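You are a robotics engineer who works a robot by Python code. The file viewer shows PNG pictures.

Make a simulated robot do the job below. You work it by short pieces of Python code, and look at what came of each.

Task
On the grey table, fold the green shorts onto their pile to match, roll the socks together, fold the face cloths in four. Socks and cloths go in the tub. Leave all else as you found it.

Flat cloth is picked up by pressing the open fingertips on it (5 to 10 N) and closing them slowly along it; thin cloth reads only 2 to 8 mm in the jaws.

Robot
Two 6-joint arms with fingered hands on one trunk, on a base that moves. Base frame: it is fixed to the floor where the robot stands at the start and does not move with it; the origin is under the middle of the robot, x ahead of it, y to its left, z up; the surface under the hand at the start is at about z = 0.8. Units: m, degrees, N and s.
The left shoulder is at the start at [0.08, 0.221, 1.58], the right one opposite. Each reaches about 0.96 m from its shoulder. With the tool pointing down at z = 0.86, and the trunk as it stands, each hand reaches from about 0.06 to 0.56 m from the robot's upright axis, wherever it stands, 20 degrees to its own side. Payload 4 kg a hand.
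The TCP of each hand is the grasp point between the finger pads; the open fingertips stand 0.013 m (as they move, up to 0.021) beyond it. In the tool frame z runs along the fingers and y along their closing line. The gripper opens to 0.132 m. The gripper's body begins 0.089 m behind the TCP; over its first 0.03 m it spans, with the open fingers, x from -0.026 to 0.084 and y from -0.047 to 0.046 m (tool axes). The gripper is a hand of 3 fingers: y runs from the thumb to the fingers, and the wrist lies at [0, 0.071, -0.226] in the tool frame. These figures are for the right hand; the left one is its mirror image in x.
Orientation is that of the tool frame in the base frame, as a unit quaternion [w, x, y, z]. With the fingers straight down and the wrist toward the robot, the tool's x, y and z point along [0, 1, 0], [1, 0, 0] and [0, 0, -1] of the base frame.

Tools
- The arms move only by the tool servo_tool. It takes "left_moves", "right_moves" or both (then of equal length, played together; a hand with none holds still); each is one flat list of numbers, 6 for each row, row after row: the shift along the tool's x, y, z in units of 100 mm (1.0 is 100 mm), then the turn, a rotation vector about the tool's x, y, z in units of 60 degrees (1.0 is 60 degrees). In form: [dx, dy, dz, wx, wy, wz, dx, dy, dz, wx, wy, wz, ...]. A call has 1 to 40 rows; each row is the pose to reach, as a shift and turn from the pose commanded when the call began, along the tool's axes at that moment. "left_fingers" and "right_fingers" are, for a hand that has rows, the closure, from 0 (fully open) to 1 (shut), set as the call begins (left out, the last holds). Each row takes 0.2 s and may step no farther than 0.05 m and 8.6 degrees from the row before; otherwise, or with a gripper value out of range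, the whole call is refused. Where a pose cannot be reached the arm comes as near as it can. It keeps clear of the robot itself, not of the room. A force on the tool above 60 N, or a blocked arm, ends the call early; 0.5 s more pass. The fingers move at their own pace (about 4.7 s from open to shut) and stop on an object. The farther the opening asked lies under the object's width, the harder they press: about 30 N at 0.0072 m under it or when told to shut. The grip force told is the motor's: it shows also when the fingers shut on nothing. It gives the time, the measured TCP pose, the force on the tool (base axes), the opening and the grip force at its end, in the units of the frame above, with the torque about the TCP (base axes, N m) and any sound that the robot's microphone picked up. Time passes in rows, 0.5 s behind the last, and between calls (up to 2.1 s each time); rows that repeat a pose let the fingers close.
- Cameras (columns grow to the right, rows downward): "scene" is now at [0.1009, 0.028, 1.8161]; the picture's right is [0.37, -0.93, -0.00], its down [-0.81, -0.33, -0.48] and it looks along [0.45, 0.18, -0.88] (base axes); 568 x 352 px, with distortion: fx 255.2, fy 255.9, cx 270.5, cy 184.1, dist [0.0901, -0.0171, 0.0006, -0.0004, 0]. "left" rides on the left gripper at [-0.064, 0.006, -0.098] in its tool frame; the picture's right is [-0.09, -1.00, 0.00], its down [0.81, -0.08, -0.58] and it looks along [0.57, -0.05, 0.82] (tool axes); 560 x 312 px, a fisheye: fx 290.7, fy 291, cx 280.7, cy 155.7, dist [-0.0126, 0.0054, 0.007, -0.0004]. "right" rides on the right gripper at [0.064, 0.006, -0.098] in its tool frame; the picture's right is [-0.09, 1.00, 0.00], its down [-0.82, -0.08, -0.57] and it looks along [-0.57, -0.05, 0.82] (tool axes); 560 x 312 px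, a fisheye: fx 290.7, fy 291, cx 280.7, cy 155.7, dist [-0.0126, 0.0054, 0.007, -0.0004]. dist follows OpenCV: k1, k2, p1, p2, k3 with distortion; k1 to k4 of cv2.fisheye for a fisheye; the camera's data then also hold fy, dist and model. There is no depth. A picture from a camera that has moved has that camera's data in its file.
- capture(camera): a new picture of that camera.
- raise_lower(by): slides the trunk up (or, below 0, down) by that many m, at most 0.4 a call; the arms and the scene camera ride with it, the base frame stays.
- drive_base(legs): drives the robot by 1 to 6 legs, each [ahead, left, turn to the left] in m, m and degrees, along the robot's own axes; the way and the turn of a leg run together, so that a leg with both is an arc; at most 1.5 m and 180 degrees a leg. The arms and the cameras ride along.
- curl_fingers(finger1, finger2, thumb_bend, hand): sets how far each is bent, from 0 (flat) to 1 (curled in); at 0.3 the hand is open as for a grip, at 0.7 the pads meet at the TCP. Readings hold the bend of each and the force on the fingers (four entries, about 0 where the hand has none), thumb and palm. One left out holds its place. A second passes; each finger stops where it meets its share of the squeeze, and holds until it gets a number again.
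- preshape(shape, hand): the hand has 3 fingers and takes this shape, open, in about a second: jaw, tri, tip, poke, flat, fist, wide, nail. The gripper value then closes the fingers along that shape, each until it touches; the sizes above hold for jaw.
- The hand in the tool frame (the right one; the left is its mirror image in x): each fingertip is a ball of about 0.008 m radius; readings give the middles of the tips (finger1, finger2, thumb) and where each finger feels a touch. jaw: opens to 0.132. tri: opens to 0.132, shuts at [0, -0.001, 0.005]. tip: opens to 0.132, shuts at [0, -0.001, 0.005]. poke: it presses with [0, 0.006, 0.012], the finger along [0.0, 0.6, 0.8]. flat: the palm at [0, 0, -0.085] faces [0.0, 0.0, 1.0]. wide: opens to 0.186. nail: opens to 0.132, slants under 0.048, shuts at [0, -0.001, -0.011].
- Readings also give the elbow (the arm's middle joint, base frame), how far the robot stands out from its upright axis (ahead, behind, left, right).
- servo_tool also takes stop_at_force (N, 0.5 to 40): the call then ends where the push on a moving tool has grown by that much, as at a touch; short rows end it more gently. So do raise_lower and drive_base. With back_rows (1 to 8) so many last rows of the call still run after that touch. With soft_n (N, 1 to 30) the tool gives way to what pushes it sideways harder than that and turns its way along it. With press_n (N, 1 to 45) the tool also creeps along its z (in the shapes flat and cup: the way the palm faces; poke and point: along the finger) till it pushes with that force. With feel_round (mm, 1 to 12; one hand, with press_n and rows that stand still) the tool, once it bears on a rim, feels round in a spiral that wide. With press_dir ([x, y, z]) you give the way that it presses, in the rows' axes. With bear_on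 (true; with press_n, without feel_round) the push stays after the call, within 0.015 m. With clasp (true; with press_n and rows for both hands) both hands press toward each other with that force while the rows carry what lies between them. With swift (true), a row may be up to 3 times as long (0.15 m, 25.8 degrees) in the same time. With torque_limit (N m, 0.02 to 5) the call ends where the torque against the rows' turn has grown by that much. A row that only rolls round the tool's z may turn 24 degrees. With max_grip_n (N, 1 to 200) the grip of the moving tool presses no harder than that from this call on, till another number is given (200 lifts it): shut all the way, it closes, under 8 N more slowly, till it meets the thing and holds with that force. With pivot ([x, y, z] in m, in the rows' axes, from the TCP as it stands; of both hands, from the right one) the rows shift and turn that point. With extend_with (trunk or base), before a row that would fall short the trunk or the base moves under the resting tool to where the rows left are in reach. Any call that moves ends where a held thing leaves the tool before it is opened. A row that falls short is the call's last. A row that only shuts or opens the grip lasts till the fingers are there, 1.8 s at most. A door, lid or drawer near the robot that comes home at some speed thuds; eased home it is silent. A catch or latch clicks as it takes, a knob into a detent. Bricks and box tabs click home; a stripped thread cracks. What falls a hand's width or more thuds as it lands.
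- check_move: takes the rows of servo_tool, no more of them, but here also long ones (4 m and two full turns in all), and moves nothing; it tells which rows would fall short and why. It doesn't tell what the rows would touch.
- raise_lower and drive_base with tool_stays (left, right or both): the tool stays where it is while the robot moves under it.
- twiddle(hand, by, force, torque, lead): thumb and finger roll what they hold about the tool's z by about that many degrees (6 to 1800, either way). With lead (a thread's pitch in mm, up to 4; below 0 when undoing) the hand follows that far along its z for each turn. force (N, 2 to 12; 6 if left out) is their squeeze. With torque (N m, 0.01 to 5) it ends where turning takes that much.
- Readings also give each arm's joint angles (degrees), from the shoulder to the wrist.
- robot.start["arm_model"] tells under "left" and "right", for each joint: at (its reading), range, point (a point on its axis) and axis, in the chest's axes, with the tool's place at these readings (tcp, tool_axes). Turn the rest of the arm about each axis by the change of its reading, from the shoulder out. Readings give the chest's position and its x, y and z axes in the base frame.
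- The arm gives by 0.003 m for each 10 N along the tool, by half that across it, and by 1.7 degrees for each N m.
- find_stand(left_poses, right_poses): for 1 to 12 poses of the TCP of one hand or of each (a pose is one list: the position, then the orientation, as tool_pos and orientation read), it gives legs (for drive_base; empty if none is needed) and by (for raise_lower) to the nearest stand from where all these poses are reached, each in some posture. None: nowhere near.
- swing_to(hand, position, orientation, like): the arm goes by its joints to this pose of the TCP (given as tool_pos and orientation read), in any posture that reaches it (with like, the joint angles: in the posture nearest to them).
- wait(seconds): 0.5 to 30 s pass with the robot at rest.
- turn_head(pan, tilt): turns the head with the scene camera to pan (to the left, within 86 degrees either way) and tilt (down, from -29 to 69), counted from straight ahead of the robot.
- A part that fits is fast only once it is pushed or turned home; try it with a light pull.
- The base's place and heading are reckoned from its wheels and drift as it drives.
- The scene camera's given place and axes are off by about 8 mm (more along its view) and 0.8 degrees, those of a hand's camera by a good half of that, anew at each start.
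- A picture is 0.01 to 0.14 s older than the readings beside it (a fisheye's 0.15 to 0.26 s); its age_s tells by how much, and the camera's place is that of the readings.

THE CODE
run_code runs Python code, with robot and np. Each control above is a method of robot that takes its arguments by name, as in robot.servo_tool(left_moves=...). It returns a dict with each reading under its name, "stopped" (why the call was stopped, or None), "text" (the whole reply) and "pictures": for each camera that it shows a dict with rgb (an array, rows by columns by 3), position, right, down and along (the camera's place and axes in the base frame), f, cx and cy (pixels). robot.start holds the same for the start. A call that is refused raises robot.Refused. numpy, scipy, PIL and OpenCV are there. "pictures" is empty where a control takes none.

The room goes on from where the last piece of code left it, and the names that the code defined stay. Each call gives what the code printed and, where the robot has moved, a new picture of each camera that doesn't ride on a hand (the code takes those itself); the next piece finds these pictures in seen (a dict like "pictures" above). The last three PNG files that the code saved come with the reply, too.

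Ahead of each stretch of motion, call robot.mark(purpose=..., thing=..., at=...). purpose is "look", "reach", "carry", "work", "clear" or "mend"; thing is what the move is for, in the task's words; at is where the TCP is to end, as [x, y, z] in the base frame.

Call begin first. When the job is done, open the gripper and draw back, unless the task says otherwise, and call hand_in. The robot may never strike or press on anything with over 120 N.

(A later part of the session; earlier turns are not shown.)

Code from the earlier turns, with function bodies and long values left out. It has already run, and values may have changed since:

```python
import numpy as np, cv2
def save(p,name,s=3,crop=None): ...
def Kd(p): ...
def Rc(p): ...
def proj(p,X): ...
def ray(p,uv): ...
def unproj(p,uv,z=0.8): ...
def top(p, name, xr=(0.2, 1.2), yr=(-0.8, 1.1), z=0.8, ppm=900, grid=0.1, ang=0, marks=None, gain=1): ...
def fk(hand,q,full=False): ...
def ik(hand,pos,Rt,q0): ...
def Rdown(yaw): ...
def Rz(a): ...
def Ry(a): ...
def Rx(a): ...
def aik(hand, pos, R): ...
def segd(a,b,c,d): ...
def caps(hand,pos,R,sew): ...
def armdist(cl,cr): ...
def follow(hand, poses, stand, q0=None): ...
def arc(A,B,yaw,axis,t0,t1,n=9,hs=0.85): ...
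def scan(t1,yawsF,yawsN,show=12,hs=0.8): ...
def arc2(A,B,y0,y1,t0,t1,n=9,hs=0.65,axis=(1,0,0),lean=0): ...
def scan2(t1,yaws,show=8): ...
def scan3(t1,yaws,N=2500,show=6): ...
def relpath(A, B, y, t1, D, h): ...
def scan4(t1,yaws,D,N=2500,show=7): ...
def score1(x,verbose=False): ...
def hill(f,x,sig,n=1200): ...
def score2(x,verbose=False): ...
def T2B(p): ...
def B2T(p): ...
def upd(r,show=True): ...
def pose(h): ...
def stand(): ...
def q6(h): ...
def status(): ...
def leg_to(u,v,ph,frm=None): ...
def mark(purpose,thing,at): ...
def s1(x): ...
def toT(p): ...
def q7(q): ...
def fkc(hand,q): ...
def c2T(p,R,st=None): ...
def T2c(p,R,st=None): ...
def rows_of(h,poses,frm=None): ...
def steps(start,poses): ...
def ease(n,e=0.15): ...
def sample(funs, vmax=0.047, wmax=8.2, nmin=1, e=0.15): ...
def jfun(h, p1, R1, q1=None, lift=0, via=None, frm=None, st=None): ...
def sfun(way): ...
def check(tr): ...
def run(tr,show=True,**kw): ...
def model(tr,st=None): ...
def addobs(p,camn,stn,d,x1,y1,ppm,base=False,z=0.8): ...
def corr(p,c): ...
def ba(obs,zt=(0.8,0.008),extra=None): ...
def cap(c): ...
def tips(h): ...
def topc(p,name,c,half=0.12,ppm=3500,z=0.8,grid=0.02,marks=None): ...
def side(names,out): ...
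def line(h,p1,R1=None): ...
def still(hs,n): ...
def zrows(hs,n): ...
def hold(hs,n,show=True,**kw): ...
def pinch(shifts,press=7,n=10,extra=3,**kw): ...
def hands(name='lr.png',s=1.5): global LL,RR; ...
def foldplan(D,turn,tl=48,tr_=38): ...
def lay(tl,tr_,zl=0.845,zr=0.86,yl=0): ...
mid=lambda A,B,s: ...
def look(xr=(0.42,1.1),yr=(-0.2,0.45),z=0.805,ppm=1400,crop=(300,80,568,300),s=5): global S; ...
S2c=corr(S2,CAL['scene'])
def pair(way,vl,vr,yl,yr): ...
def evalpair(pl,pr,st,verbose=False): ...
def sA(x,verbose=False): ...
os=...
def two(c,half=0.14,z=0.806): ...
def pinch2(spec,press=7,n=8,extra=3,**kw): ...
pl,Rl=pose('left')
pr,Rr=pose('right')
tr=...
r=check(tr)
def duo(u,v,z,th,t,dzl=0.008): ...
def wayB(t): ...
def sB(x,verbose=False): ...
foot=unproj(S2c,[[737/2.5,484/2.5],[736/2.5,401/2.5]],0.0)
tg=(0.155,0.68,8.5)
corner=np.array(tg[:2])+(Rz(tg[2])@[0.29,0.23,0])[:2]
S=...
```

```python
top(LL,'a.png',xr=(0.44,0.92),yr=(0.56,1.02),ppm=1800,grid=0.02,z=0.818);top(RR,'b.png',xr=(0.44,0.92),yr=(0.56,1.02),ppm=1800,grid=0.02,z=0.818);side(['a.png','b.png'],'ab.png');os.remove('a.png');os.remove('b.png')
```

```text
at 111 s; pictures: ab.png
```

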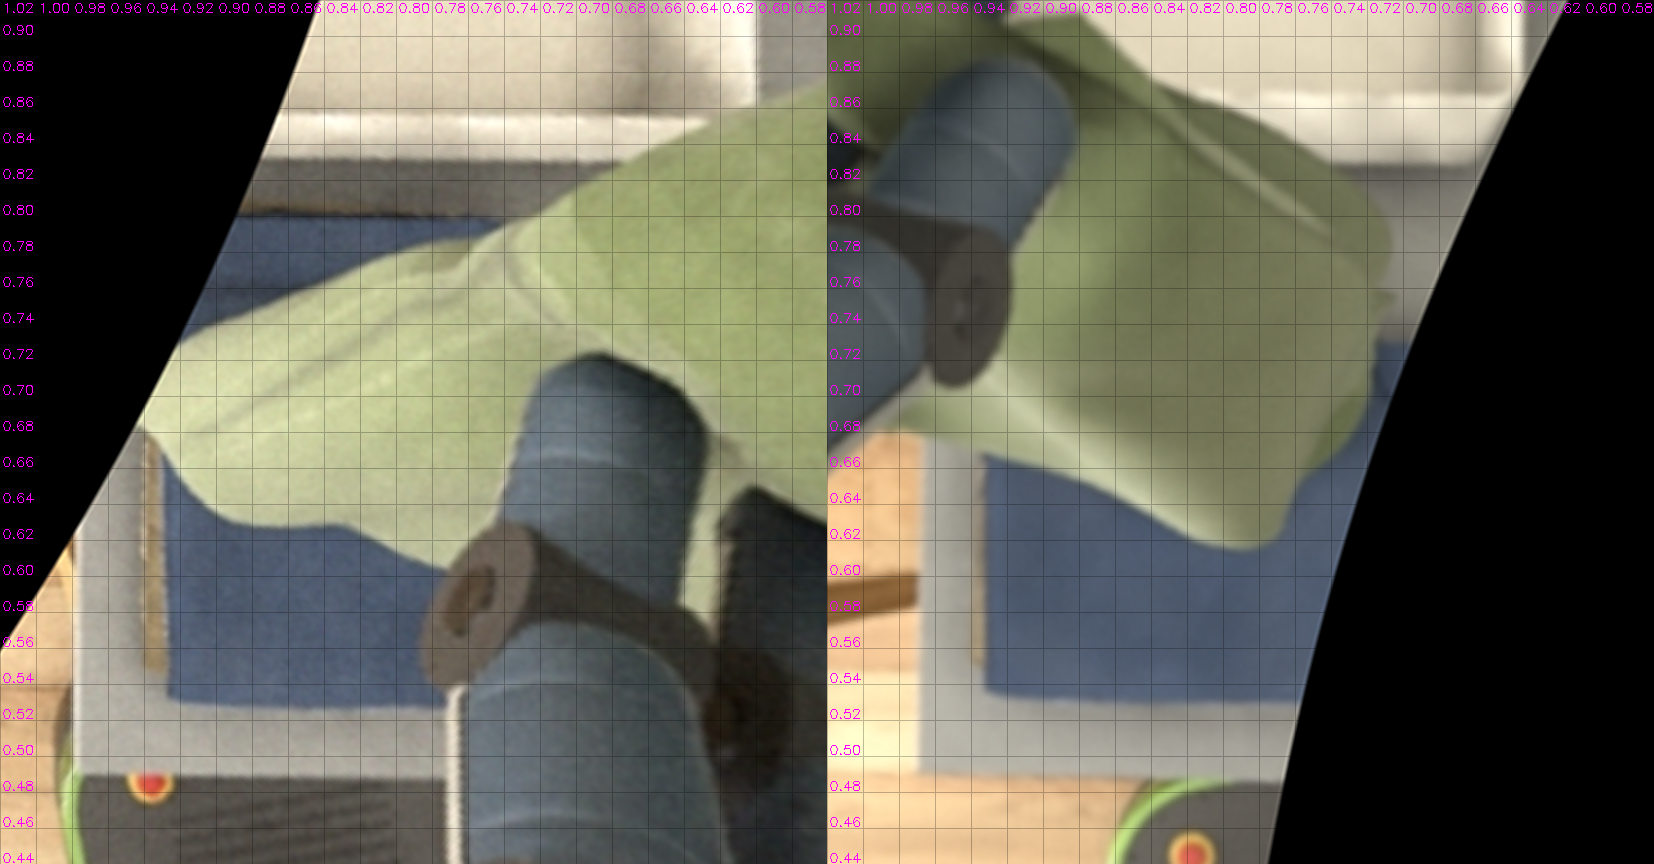

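```python
t=19
W=[duo(0.735,0.735,1.283,-27,t),duo(0.738,0.715,1.245,-28,t),duo(0.64,0.738,1.16,-19,t*.85),duo(0.535,0.765,1.062,0,t*.6)]
F={'left':sfun([pose('left')]+[w[0] for w in W]),'right':sfun([pose('right')]+[w[1] for w in W])}
tr=sample(F,vmax=0.018,wmax=4);model(tr);r=check(tr)
print(max(np.linalg.norm(a[0]-b[0]) for a,b in zip(tr['left'],tr['right'])))
if 'every row' in r['text']:
    mark('carry','green shorts',[0.535,0.765,1.062])
    run(tr)
    hands(s=1.6);S=cap('scene');save(S,'s.png',6,(200,100,420,300))
    top(LL,'a.png',xr=(0.44,0.92),yr=(0.56,1.02),ppm=1800,grid=0.02,z=0.825);top(RR,'b.png',xr=(0.44,0.92),yr=(0.56,1.02),ppm=1800,grid=0.02,z=0.825);side(['a.png','b.png'],'ab.png');os.remove('a.png');os.remove('b.png')
```

```text
left 30 margin 7.6 (array([-11., -18.,  94.,  16., -95., 148.]), array([  0.,  34., 127.,  36., -58., 164.])) zmin 1.07
right 30 margin 10.0 (array([ -48.,   -8.,  103.,  -54., -105., -146.]), array([ -28.,   31.,  118.,  -42.,  -78., -130.])) zmin 1.062
armdist 0.018
check: every row is in reach
left fingertips at the last pose, as now bent (base frame): [[0.347, 1.001, 1.065], [0.346, 0.977, 1.065], [0.365, 0.988, 1.071]]
right fingertips at the last pose, as now bent (base frame): [[0.376, 0.844, 1.058], [0.367, 0.866, 1.057], [0.386, 0.859, 1.063]]
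0.13917999991063124
t 117.5 stopped None stand [ 0.1358  0.7037 10.      1.5698]
left p [0.5402, 0.899, 1.0705] z [ 0.2  -0.1  -0.97] yaw 166.6 F [0.8, -1.3, -0.3] w 0.0113 g 29.9 ff [0.0, 0.0, 0.0, 0.0, 0.0, 0.0] q [ -9 -20 128  16 -58 165]
right p [0.5348, 0.7637, 1.0622] z [ 0.2  -0.03 -0.98] yaw -176.6 F [0.3, 0.1, -0.6] w 0.006 g 29.7 ff [0.0, 0.0, 0.1, 0.0, 0.0, 0.0] q [ -48   -9  118  -42  -79 -129]
30 rows; ["left joints allow a turn about the tool's z of: [90.0, 0.0]", "right joints allow a turn about the tool's z of: [50.0, -30.0]"]
at 118 s; pictures: scene, lr.png, s.png, ab.png
```

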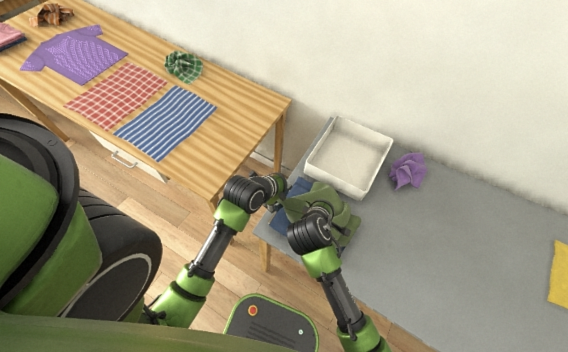

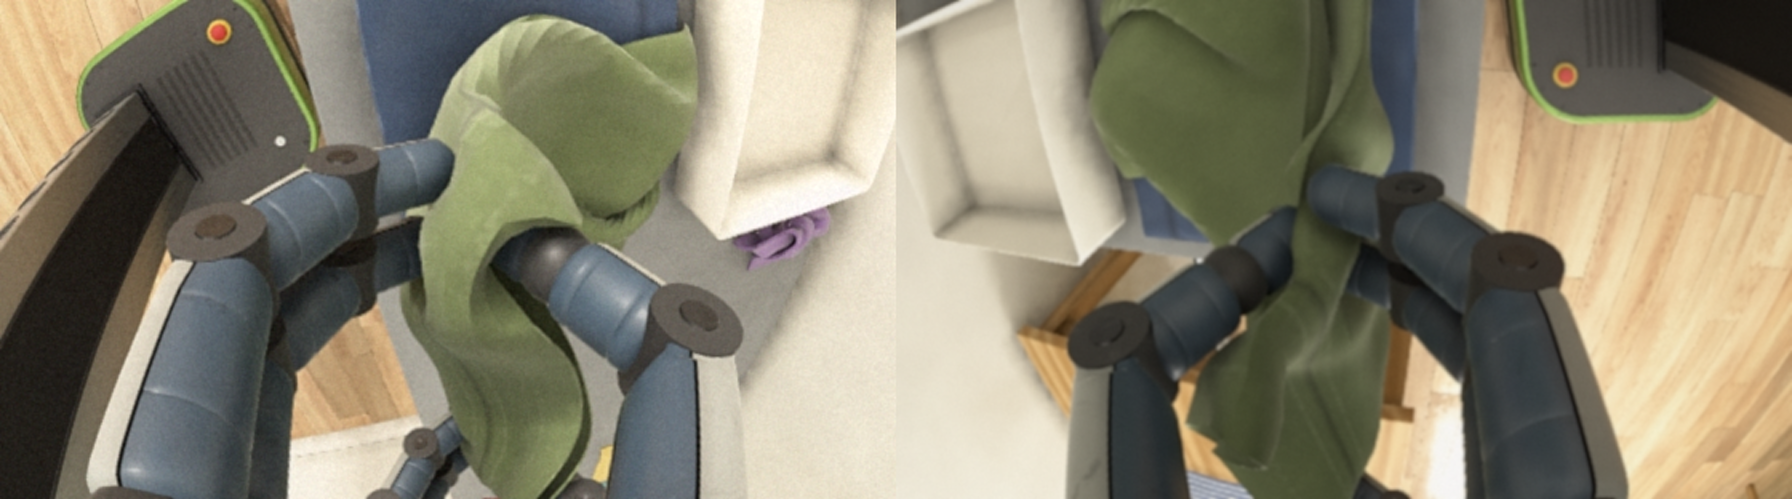

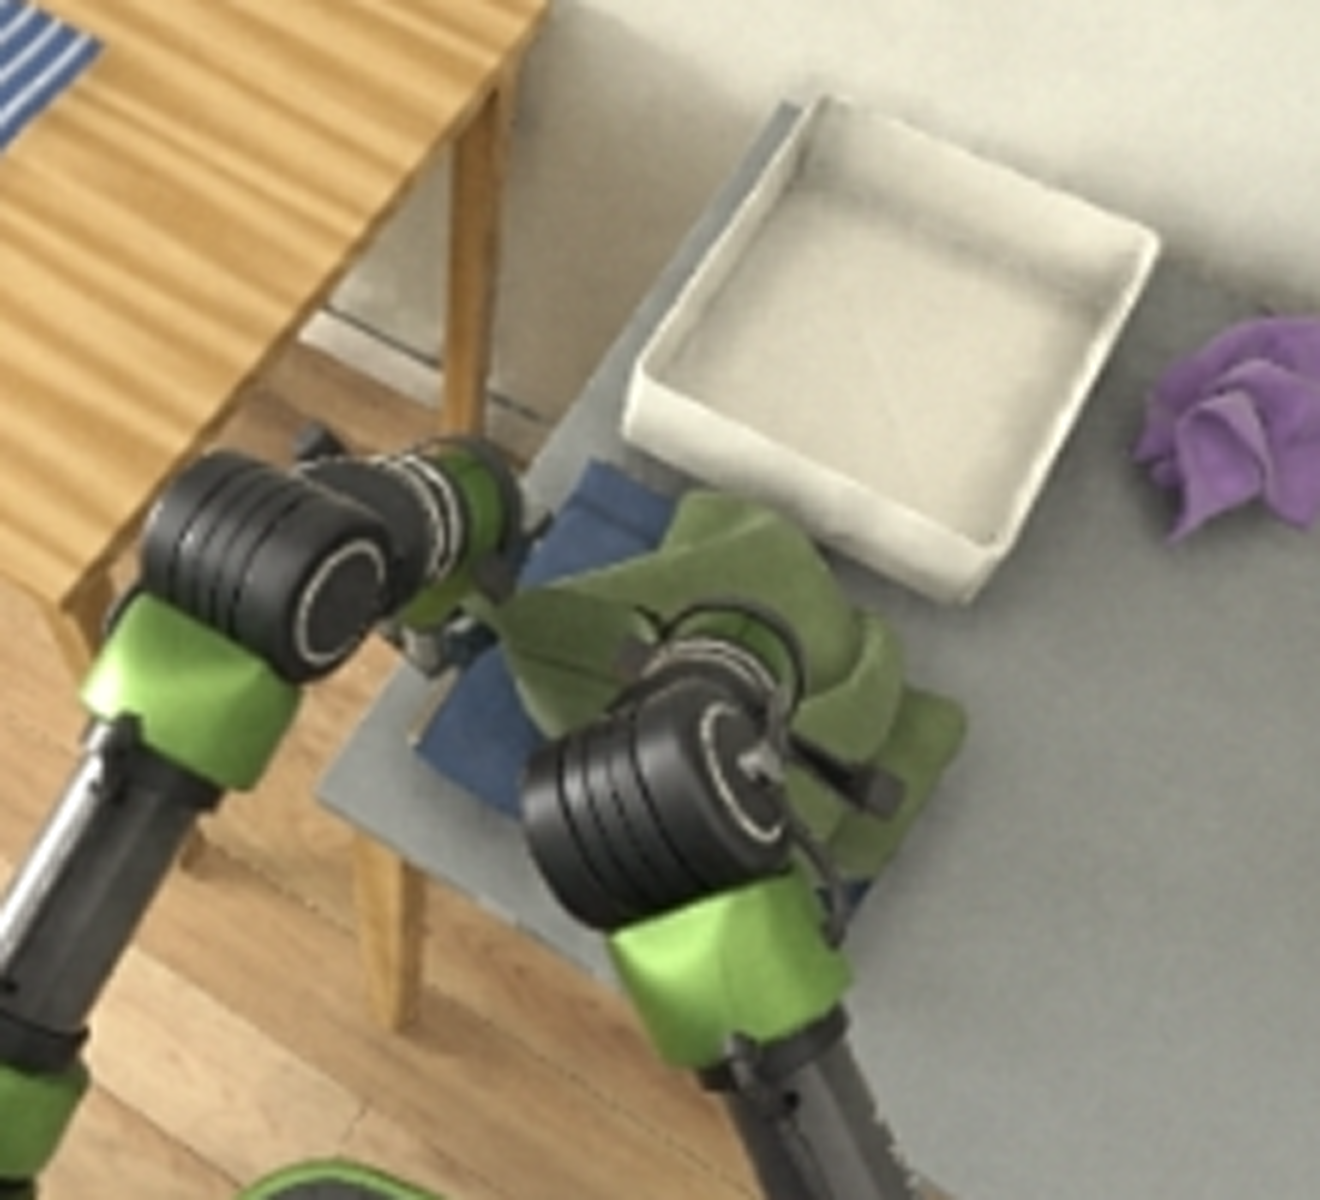

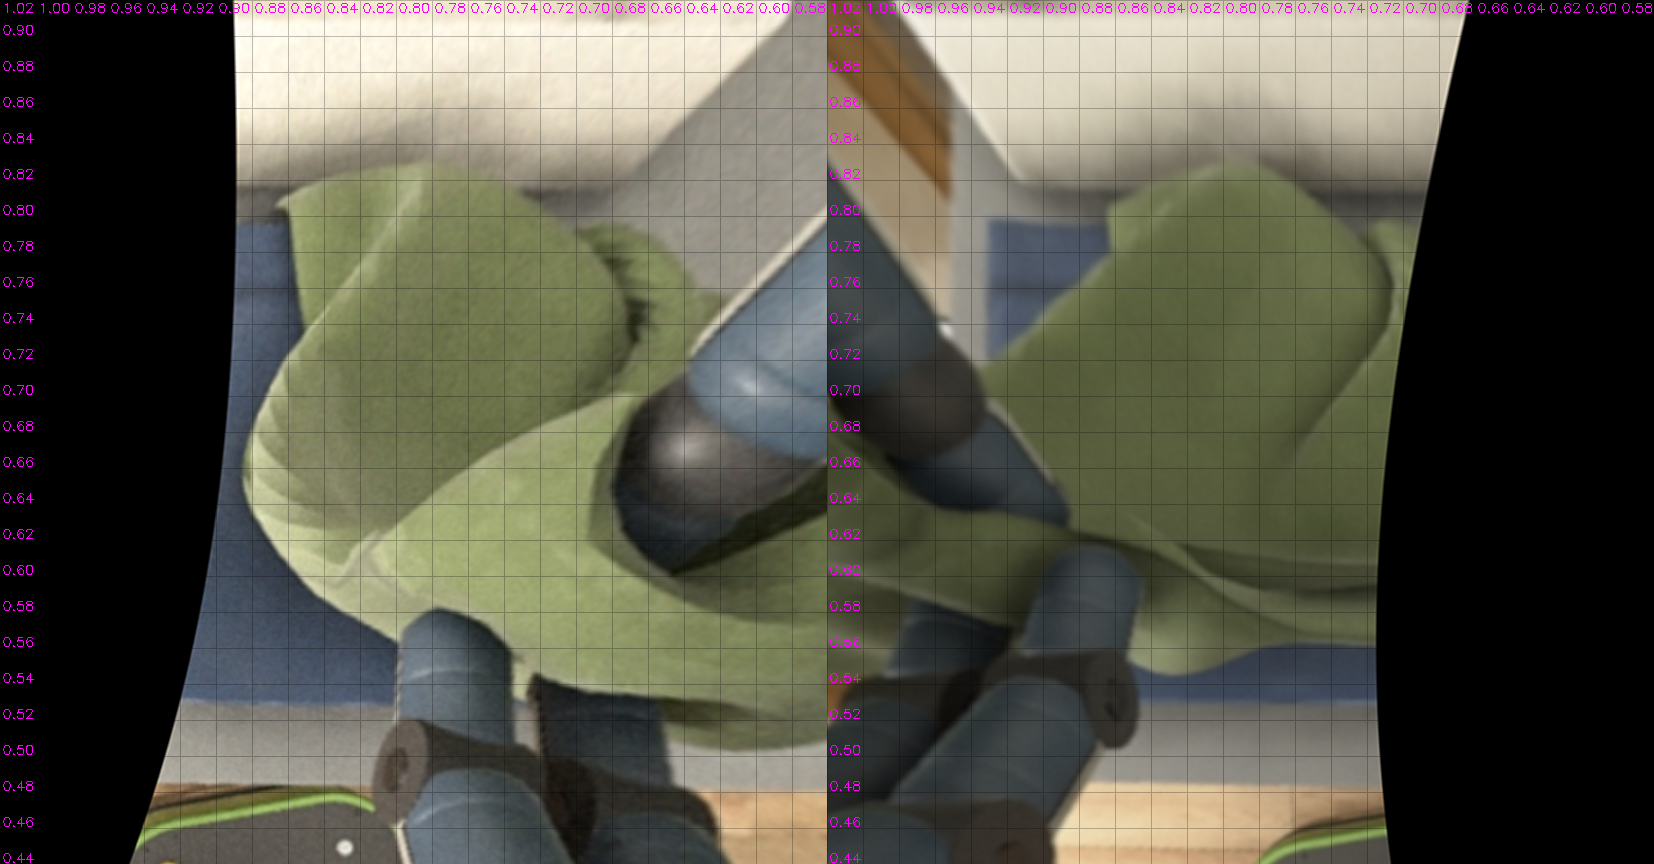

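```python
def duo2(u,v,z,th,t,yl=166,yr=183,dzl=0.008):
    pr=np.array([u,v,z]);pl=pr+Rz(th)@np.array([0.005,0.135,dzl])
    return (pl,Rz(th)@Rx(-6)@Ry(-t)@Rdown(yl)),(pr,Rz(th)@Rx(-2)@Ry(-t)@Rdown(yr))
w=duo2(0.465,0.78,1.07,0,4,160,181)
tr=sample({'left':line('left',*w[0]),'right':line('right',*w[1])},vmax=0.015,wmax=4);model(tr);r=check(tr)
def pilelook(z=0.825):
    global S
    hands(s=1.6);S=cap('scene');save(S,'s.png',6,(200,100,420,300))
    top(LL,'a.png',xr=(0.44,0.92),yr=(0.56,1.02),ppm=1800,grid=0.02,z=z);top(RR,'b.png',xr=(0.44,0.92),yr=(0.56,1.02),ppm=1800,grid=0.02,z=z);side(['a.png','b.png'],'ab.png');os.remove('a.png');os.remove('b.png')
if 'every row' in r['text']:
    mark('mend','green shorts',w[1][0])
    run(tr);pilelook()
```

```text
left 5 margin 9.6 (array([ -8., -24., 128.,  18., -71., 154.]), array([ -2., -19., 134.,  24., -60., 162.])) zmin 1.072
right 5 margin 23.5 (array([ -56.,   -8.,  118.,  -41.,  -91., -129.]), array([ -49.,   -8.,  121.,  -40.,  -81., -125.])) zmin 1.064
armdist 0.044
check: every row is in reach
left fingertips at the last pose, as now bent (base frame): [[0.276, 1.002, 1.073], [0.271, 0.979, 1.074], [0.292, 0.988, 1.078]]
right fingertips at the last pose, as now bent (base frame): [[0.303, 0.845, 1.066], [0.295, 0.868, 1.065], [0.314, 0.86, 1.068]]
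t 119.9 stopped None stand [ 0.1358  0.7037 10.      1.5698]
left p [0.4692, 0.915, 1.0779] z [ 0.07 -0.11 -0.99] yaw 160.8 F [1.7, -0.6, -0.9] w 0.0113 g 30.3 ff [0.0, 0.0, 0.0, 0.0, 0.0, 0.0] q [ -2 -25 135  23 -70 155]
right p [0.4648, 0.78, 1.07] z [ 0.07 -0.04 -1.  ] yaw -178.9 F [0.9, 0.2, -0.8] w 0.006 g 29.7 ff [0.0, 0.0, 0.0, 0.0, 0.1, 0.1] q [ -57   -9  121  -40  -92 -124]
5 rows; ["left joints allow a turn about the tool's z of: [70.0, -10.0]", "right joints allow a turn about the tool's z of: [30.0, -40.0]"]
at 120 s; pictures: scene, lr.png, s.png, ab.png
```

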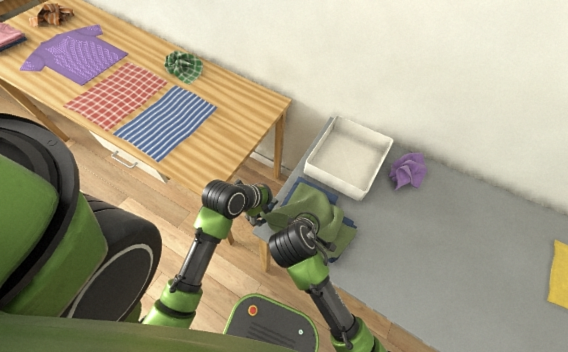

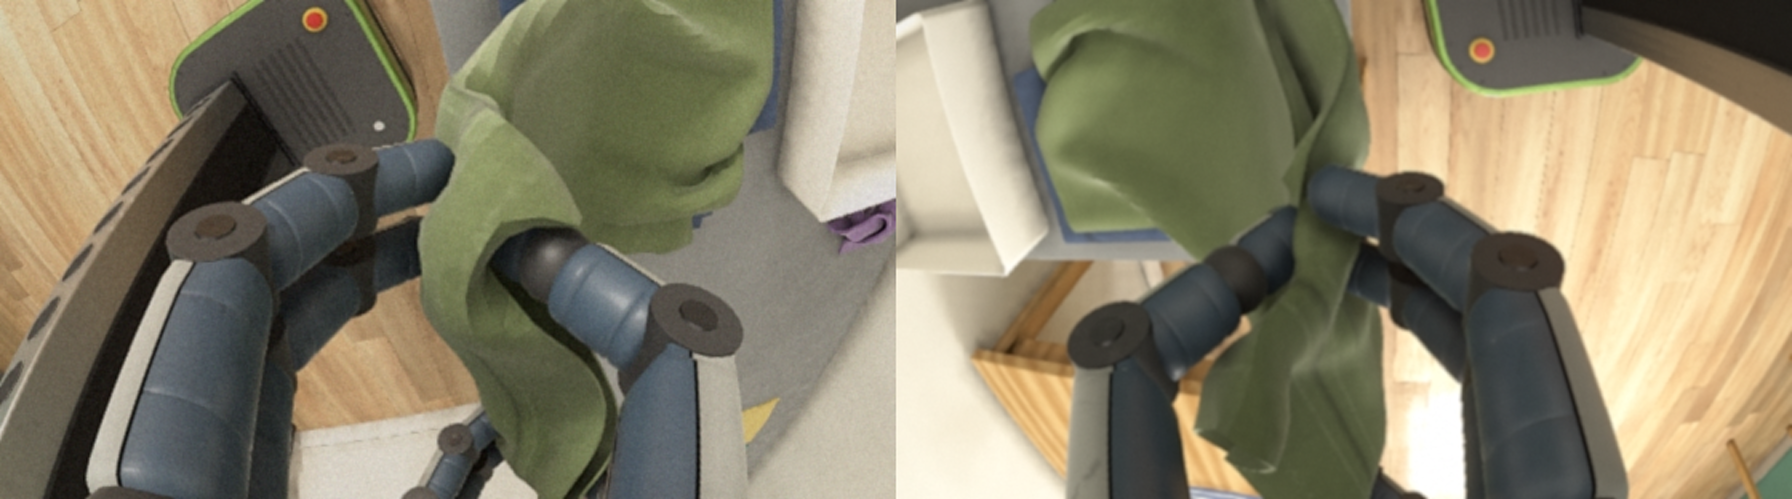

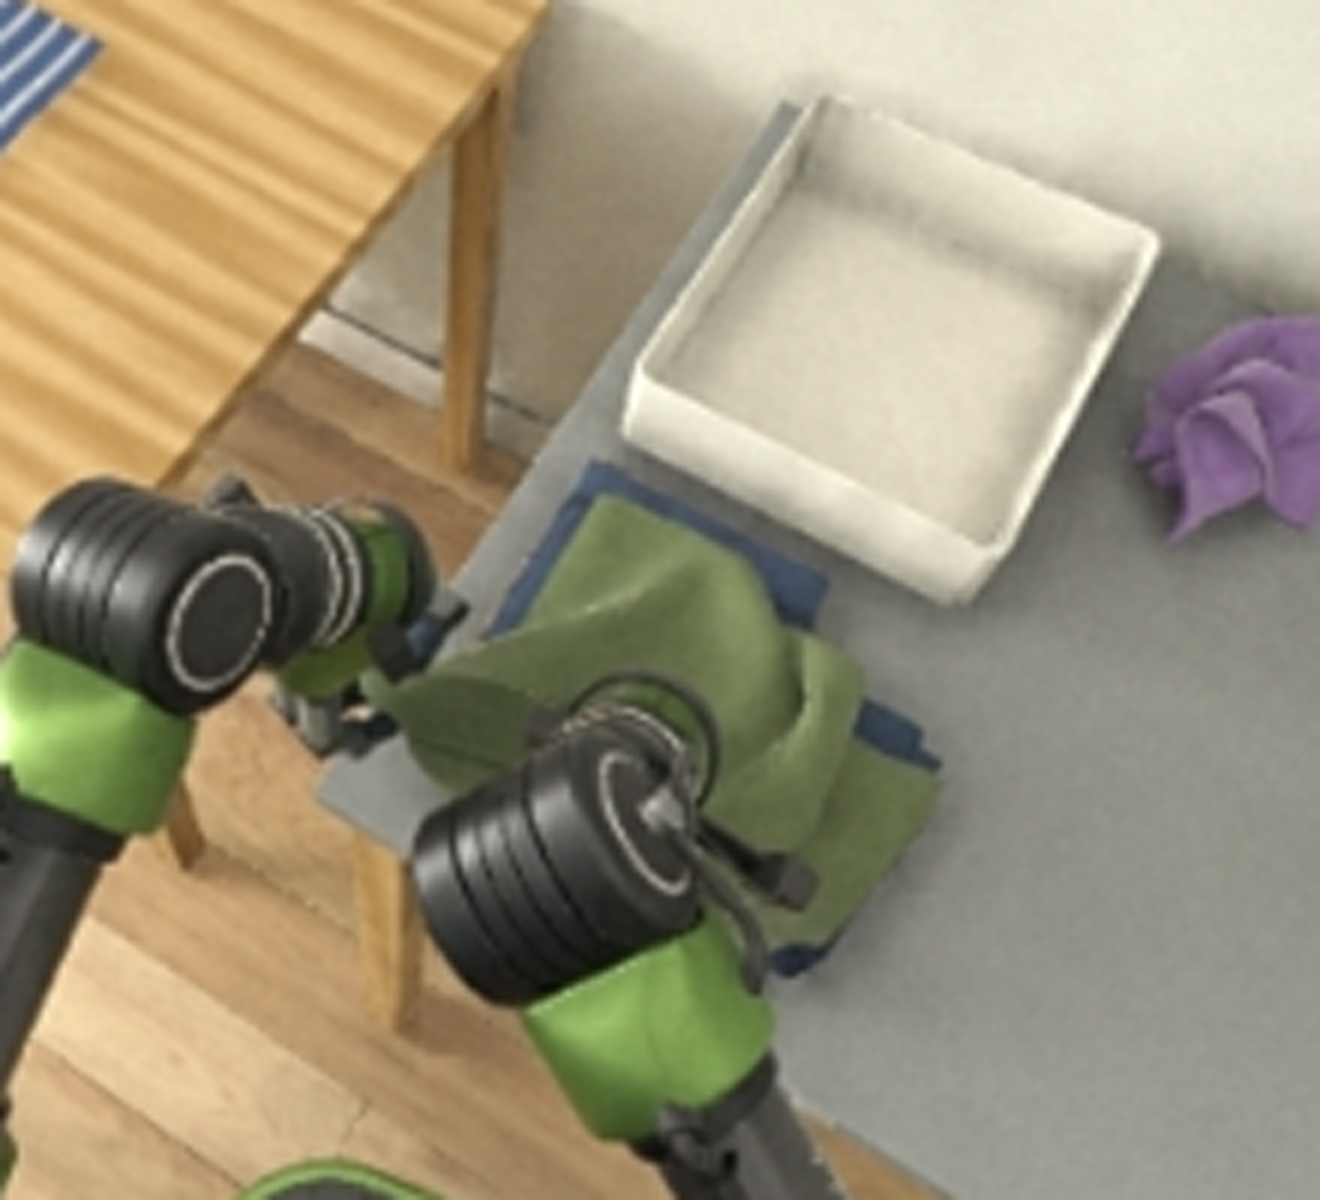

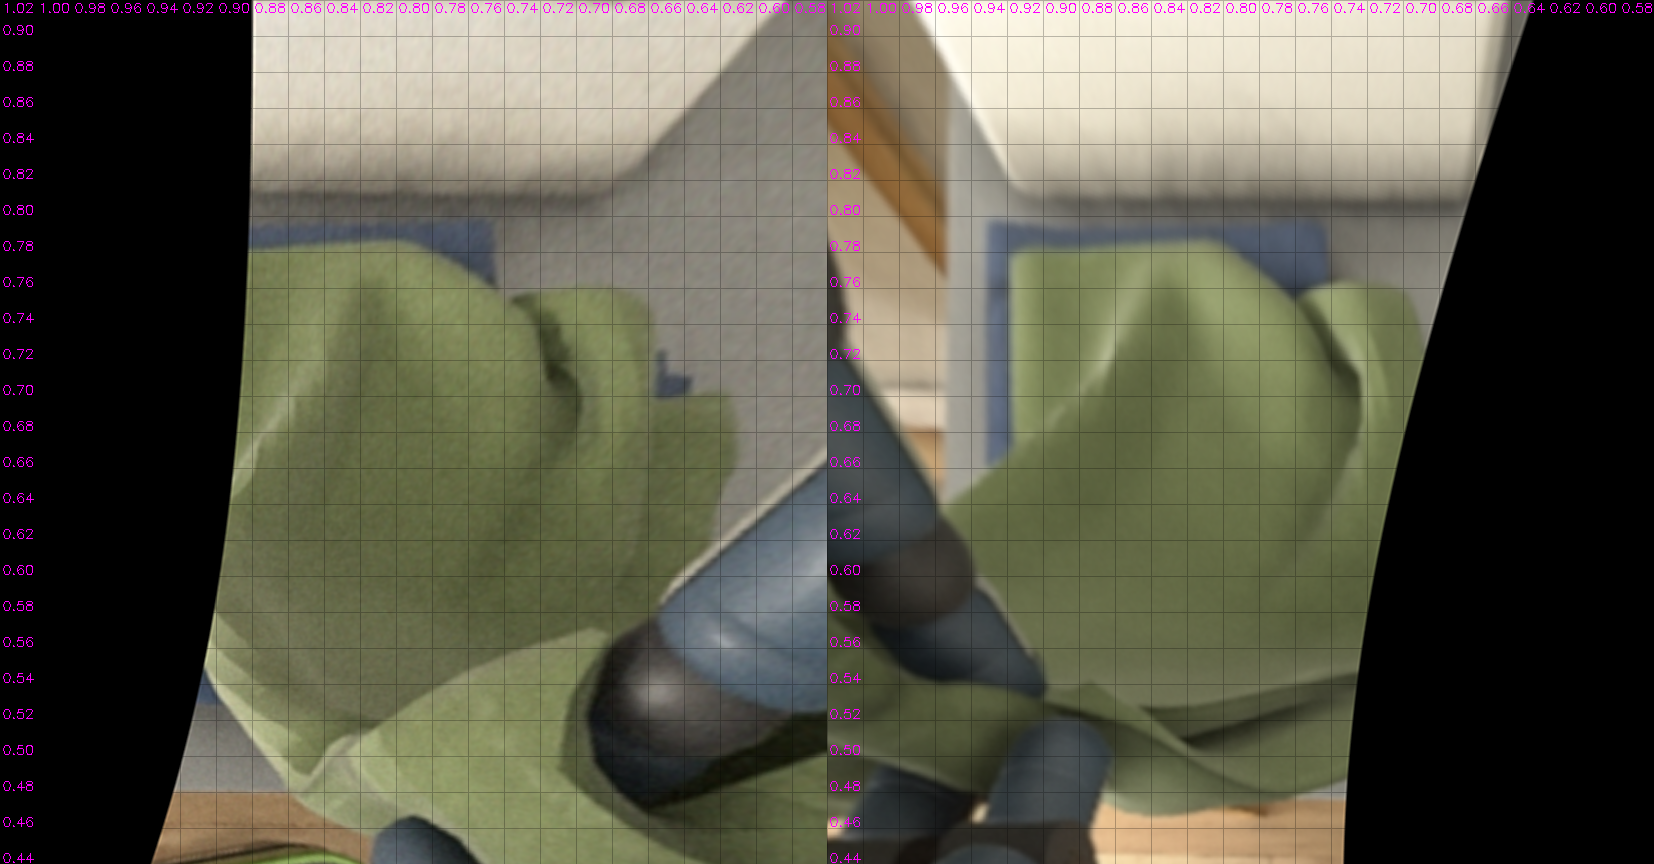

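```python
W=[duo2(0.56,0.775,1.15,0,10,163,182),duo2(0.66,0.775,1.25,-8,17),duo2(0.71,0.77,1.31,-15,22,dzl=0.012)]
F={'left':sfun([pose('left')]+[w[0] for w in W]),'right':sfun([pose('right')]+[w[1] for w in W])}
tr=sample(F,vmax=0.035,wmax=5);model(tr);r=check(tr)
# stand for laying on the open table
def wayC(t): return [duo2(0.97,0.17,1.30,-28,t),duo2(0.94,0.17,1.265,-28,t),duo2(0.84,0.18,1.20,-22,t*.85),duo2(0.70,0.2,1.10,-8,t*.6)]
def sC(x,verbose=False):
    if x[0]>0.31 or x[4]>40 or x[4]<0 or x[3]>1.585: return -200
    W=wayC(x[4]);return evalpair([w[0] for w in W],[w[1] for w in W],x[:4],verbose)-0.1*x[4]
xC,b=hill(sC,[0.3,0.1,10,1.56,20],[.03,.05,6,.03,5],500);print(xC,b);sC(xC,True)
if 'every row' in r['text']:
    mark('mend','green shorts',[0.71,0.77,1.31])
    run(tr);hands(s=1.6)
```

```text
left 12 margin 6.9 (array([ -6., -22., 115.,  18., -85., 156.]), array([ -3.,  28., 135.,  29., -72., 165.])) zmin 1.089
right 12 margin 20.7 (array([ -54.,   -7.,  115.,  -49.,  -94., -151.]), array([ -35.,   26.,  124.,  -39.,  -90., -127.])) zmin 1.081
armdist 0.043
check: every row is in reach
left fingertips at the last pose, as now bent (base frame): [[0.557, 1.042, 1.317], [0.549, 1.019, 1.315], [0.569, 1.026, 1.326]]
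right fingertips at the last pose, as now bent (base frame): [[0.544, 0.884, 1.306], [0.542, 0.908, 1.304], [0.557, 0.897, 1.312]]
[ 0.2783  0.128  -7.9415  1.5794  0.8578] 16.891745072452387
[[ 10  10  12  18]
 [ 49  42  21 -12]
 [ 76  83 108 130]
 [ 31  32  29  25]
 [-94 -94 -96 -83]
 [149 149 154 155]] 
 [[ -36  -37  -43  -54]
 [  58   50   33   12]
 [  58   66   88  102]
 [ -33  -33  -33  -31]
 [ -90  -91  -94  -88]
 [-135 -135 -137 -136]] 0.042443811582448525
t 123.0 stopped None stand [ 0.1358  0.7037 10.      1.5697]
left p [0.751, 0.8983, 1.3219] z [ 0.34 -0.19 -0.92] yaw 152.3 F [0.9, -0.6, -0.6] w 0.0113 g 30.1 ff [0.0, 0.0, 0.0, 0.0, 0.0, 0.1] q [ -5  27 117  29 -86 162]
right p [0.7107, 0.7702, 1.3091] z [ 0.35 -0.13 -0.93] yaw 169.1 F [0.1, 0.6, -2.4] w 0.006 g 30.1 ff [0.1, 0.0, 0.1, 0.1, 0.1, 0.0] q [ -35   26  116  -49  -95 -151]
12 rows; ["left joints allow a turn about the tool's z of: [70.0, -10.0]", "right joints allow a turn about the tool's z of: [40.0, -20.0]"]
at 124 s; pictures: scene, lr.png
```

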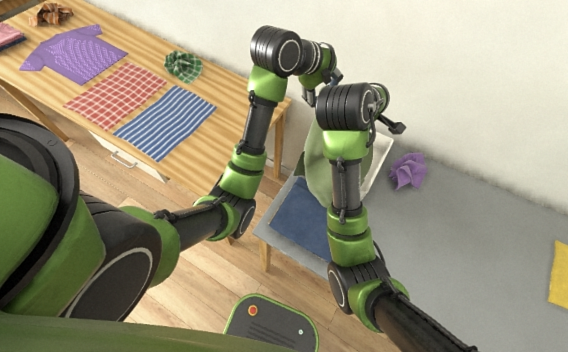

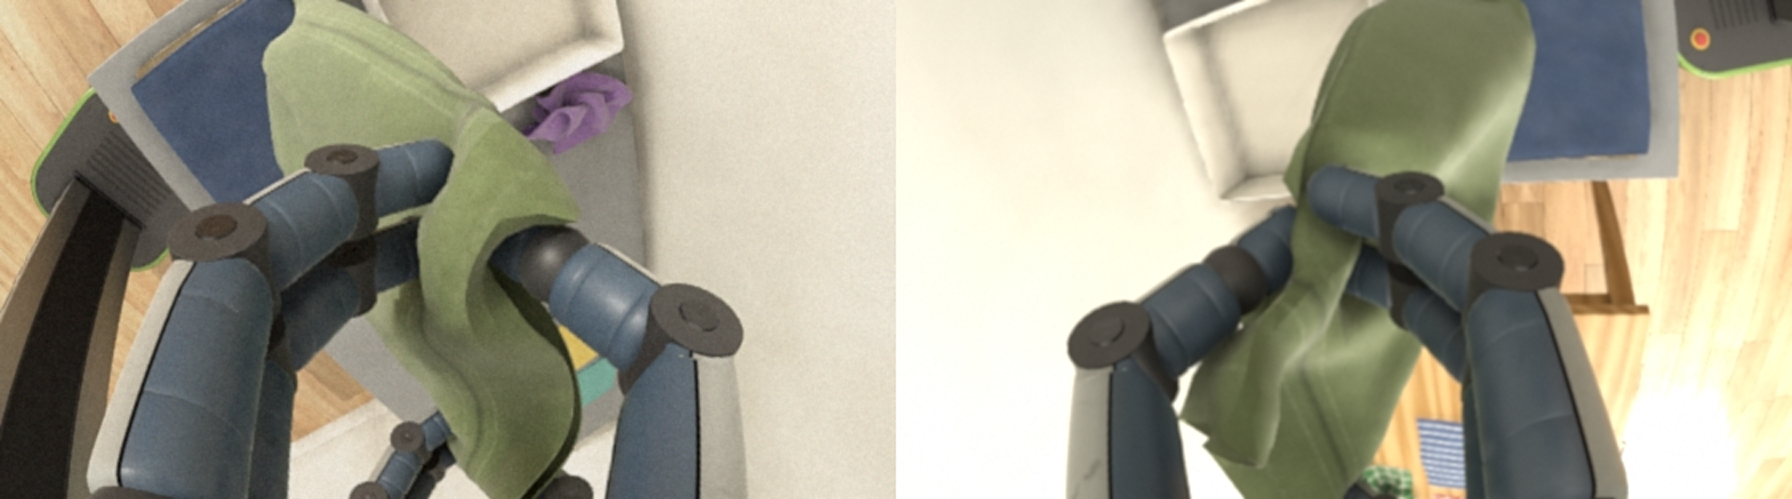

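```python
s=stand();m=(s[0],s[1]-0.33,s[2]-6,s[3])
mark('mend','green shorts',[0.86,0.1,1.31])
upd(robot.drive_base(legs=[leg_to(*m[:3]),leg_to(0.28,0.13,-6,frm=m)]))
def duo3(u,v,z,th,t,yl=166,yr=183,dzl=0.028,dul=0.0,dv=0.129):
    pr=np.array([u,v,z]);pl=pr+Rz(th)@np.array([dul,dv,dzl])
    return (pl,Rz(th)@Rx(-6)@Ry(-t)@Rdown(yl)),(pr,Rz(th)@Rx(-2)@Ry(-t)@Rdown(yr))
W=[duo3(0.94,0.14,1.31,-28,6),duo3(0.975,0.165,1.285,-28,4),duo3(0.94,0.17,1.245,-28,4),duo3(0.86,0.178,1.195,-23,4),duo3(0.78,0.19,1.145,-15,4),duo3(0.69,0.2,1.085,-5,4,163,182)]
F={'left':sfun([pose('left')]+[w[0] for w in W]),'right':sfun([pose('right')]+[w[1] for w in W])}
tr=sample(F,vmax=0.025,wmax=5);model(tr);r=check(tr)
hands(s=1.6);S=cap('scene');top(S,'t.png',xr=(0.42,1.25),yr=(-0.15,0.7),ppm=1200,grid=0.05,z=0.80)
```

```text
t 129.1 stopped None stand [ 0.2696  0.1412 -7.1     1.5698]
left p [0.9154, 0.1491, 1.3216] z [ 0.27 -0.28 -0.92] yaw 135.3 F [-0.2, -0.9, -0.3] w 0.0112 g 30.2 ff [0.0, 0.0, 0.1, 0.1, 0.0, 0.0] q [ -5  26 117  29 -86 162]
right p [0.8396, 0.0387, 1.3093] z [ 0.3  -0.23 -0.93] yaw 152.2 F [0.0, -0.2, -1.7] w 0.006 g 30.0 ff [0.0, 0.1, 0.0, 0.0, 0.0, 0.0] q [ -36   25  116  -50  -95 -151]
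left 25 margin 11.4 (array([ -4., -16.,  78.,  24., -95., 150.]), array([ 14.,  49., 135.,  32., -79., 161.])) zmin 1.113
right 25 margin 20.0 (array([ -53.,    8.,   61.,  -48.,  -95., -150.]), array([ -34.,   55.,  112.,  -33.,  -84., -135.])) zmin 1.085
armdist 0.037
check: every row is in reach
left fingertips at the last pose, as now bent (base frame): [[0.619, 0.473, 1.109], [0.614, 0.45, 1.109], [0.636, 0.458, 1.113]]
right fingertips at the last pose, as now bent (base frame): [[0.639, 0.321, 1.081], [0.632, 0.344, 1.08], [0.651, 0.335, 1.084]]
at 132 s; pictures: scene, lr.png, t.png
```

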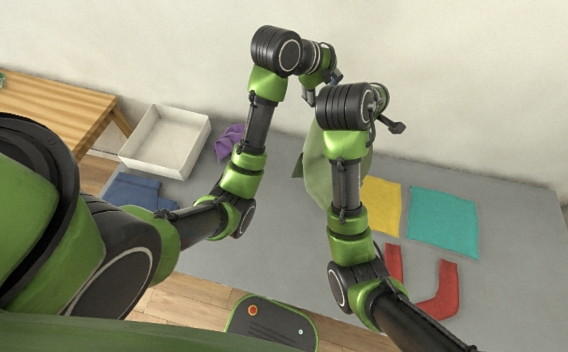

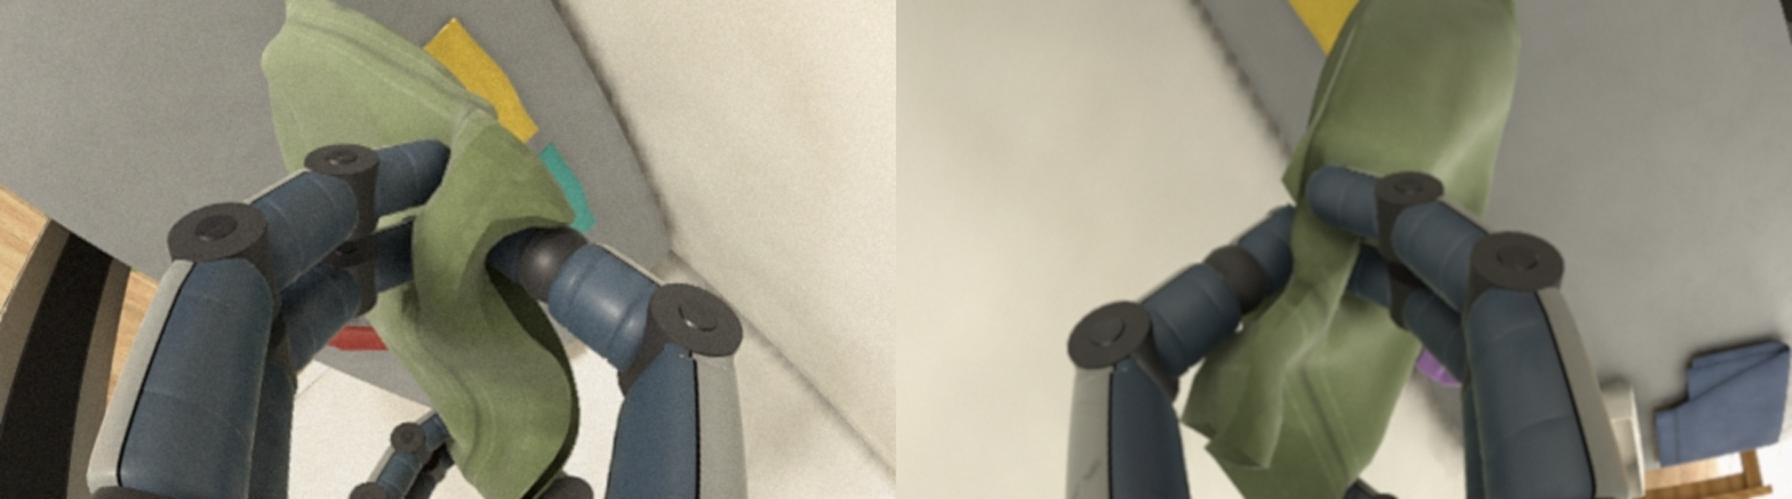

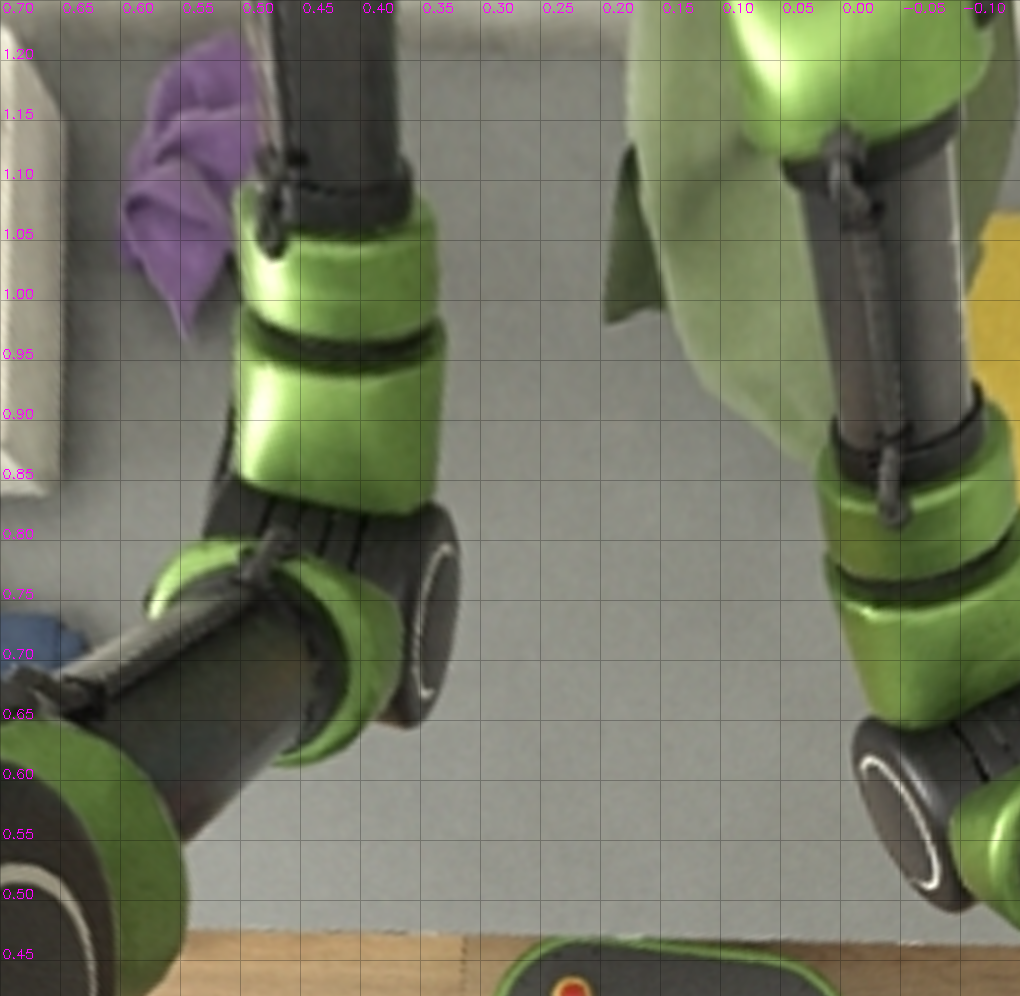

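```python
mark('mend','green shorts',[0.69,0.2,1.085])
run(tr);hands(s=1.6);S=cap('scene');top(S,'t.png',xr=(0.42,1.25),yr=(-0.15,0.7),ppm=1200,grid=0.05,z=0.805)
```

```text
t 137.8 stopped None stand [ 0.2695  0.1413 -7.1     1.5698]
left p [0.7013, 0.3279, 1.1134] z [ 0.06 -0.11 -0.99] yaw 158.6 F [0.9, -1.2, -1.1] w 0.0106 g 29.9 ff [0.0, 0.0, 0.0, 0.1, 0.0, 0.1] q [ 14 -17 136  23 -79 157]
right p [0.6904, 0.1993, 1.0843] z [ 0.07 -0.04 -1.  ] yaw 177.1 F [0.7, -0.2, -0.1] w 0.0059 g 30.1 ff [0.0, 0.0, 0.0, 0.0, 0.1, 0.0] q [ -54    7  107  -34  -84 -136]
25 rows; ["left joints allow a turn about the tool's z of: [60.0, -10.0]", "right joints allow a turn about the tool's z of: [50.0, -30.0]"]
at 138 s; pictures: scene, lr.png, t.png
```

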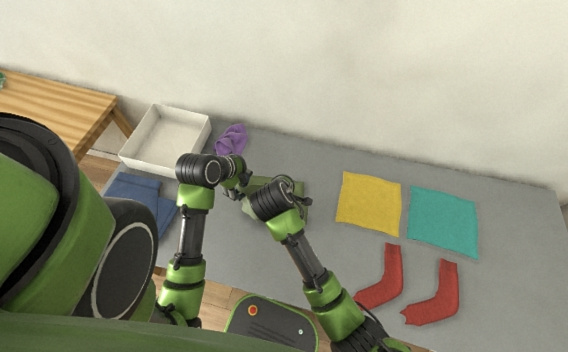

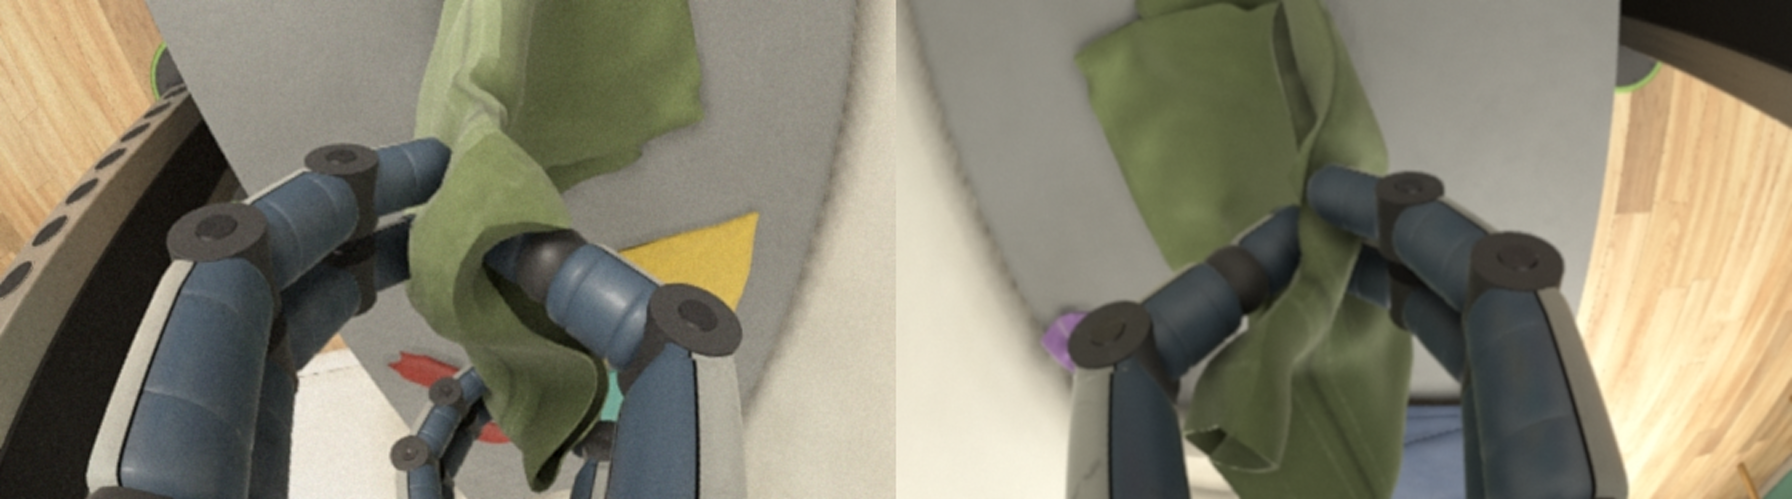

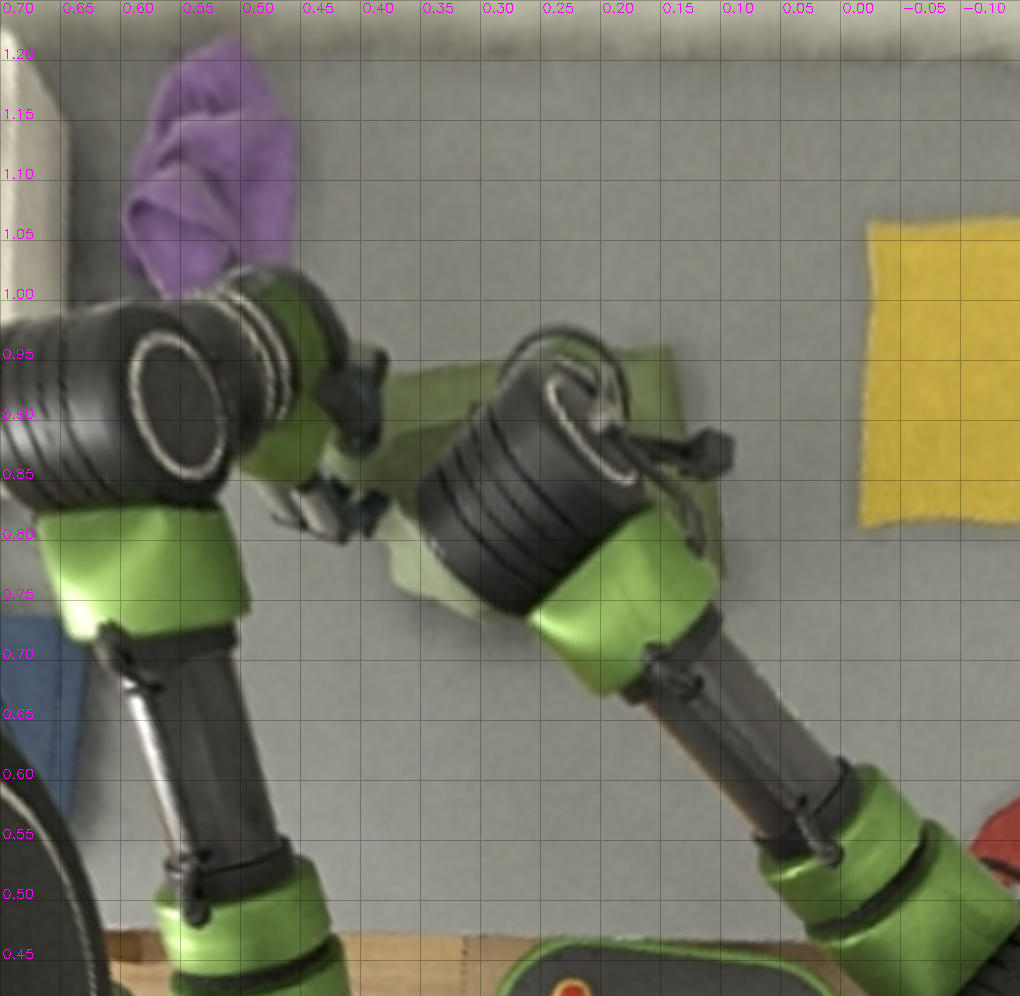

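```python
def wayD(): return [duo3(0.69,0.2,1.085,-5,4,163,182),duo3(0.60,0.205,0.97,0,0,166,184,0.02,-0.015,0.13),duo3(0.52,0.21,0.83,0,0,168,186,0.02,-0.028,0.128),duo3(0.46,0.21,0.815,0,0,168,186,0.05,0.02,0.128)]
def sD(x,verbose=False):
    if x[0]>0.31 or x[3]>1.575: return -200
    W=wayD();return evalpair([w[0] for w in W],[w[1] for w in W],x[:4],verbose)-0.1*abs(x[2]+7)-30*abs(x[1]-0.14)-40*abs(x[3]-1.57)
xD,b=hill(sD,[0.08,0.1,0,1.55],[.03,.04,4,.03],500);print(xD,b);sD(xD,True)
```

```text
[ 0.0935  0.1226 -6.9181  1.5711] 14.60585590825317
[[ 13  15  18  19]
 [ 11  -9 -19 -21]
 [106 108  93  97]
 [ 24  21  31  30]
 [-77 -63 -41 -42]
 [157 157 141 142]] 
 [[ -42  -46  -53  -59]
 [  30   19   16   10]
 [  73   72   51   57]
 [ -28  -27  -39  -41]
 [ -69  -60  -43  -46]
 [-141 -139 -117 -111]] 0.0379480760409211
at 138 s; pictures: none, as the robot has not moved
```

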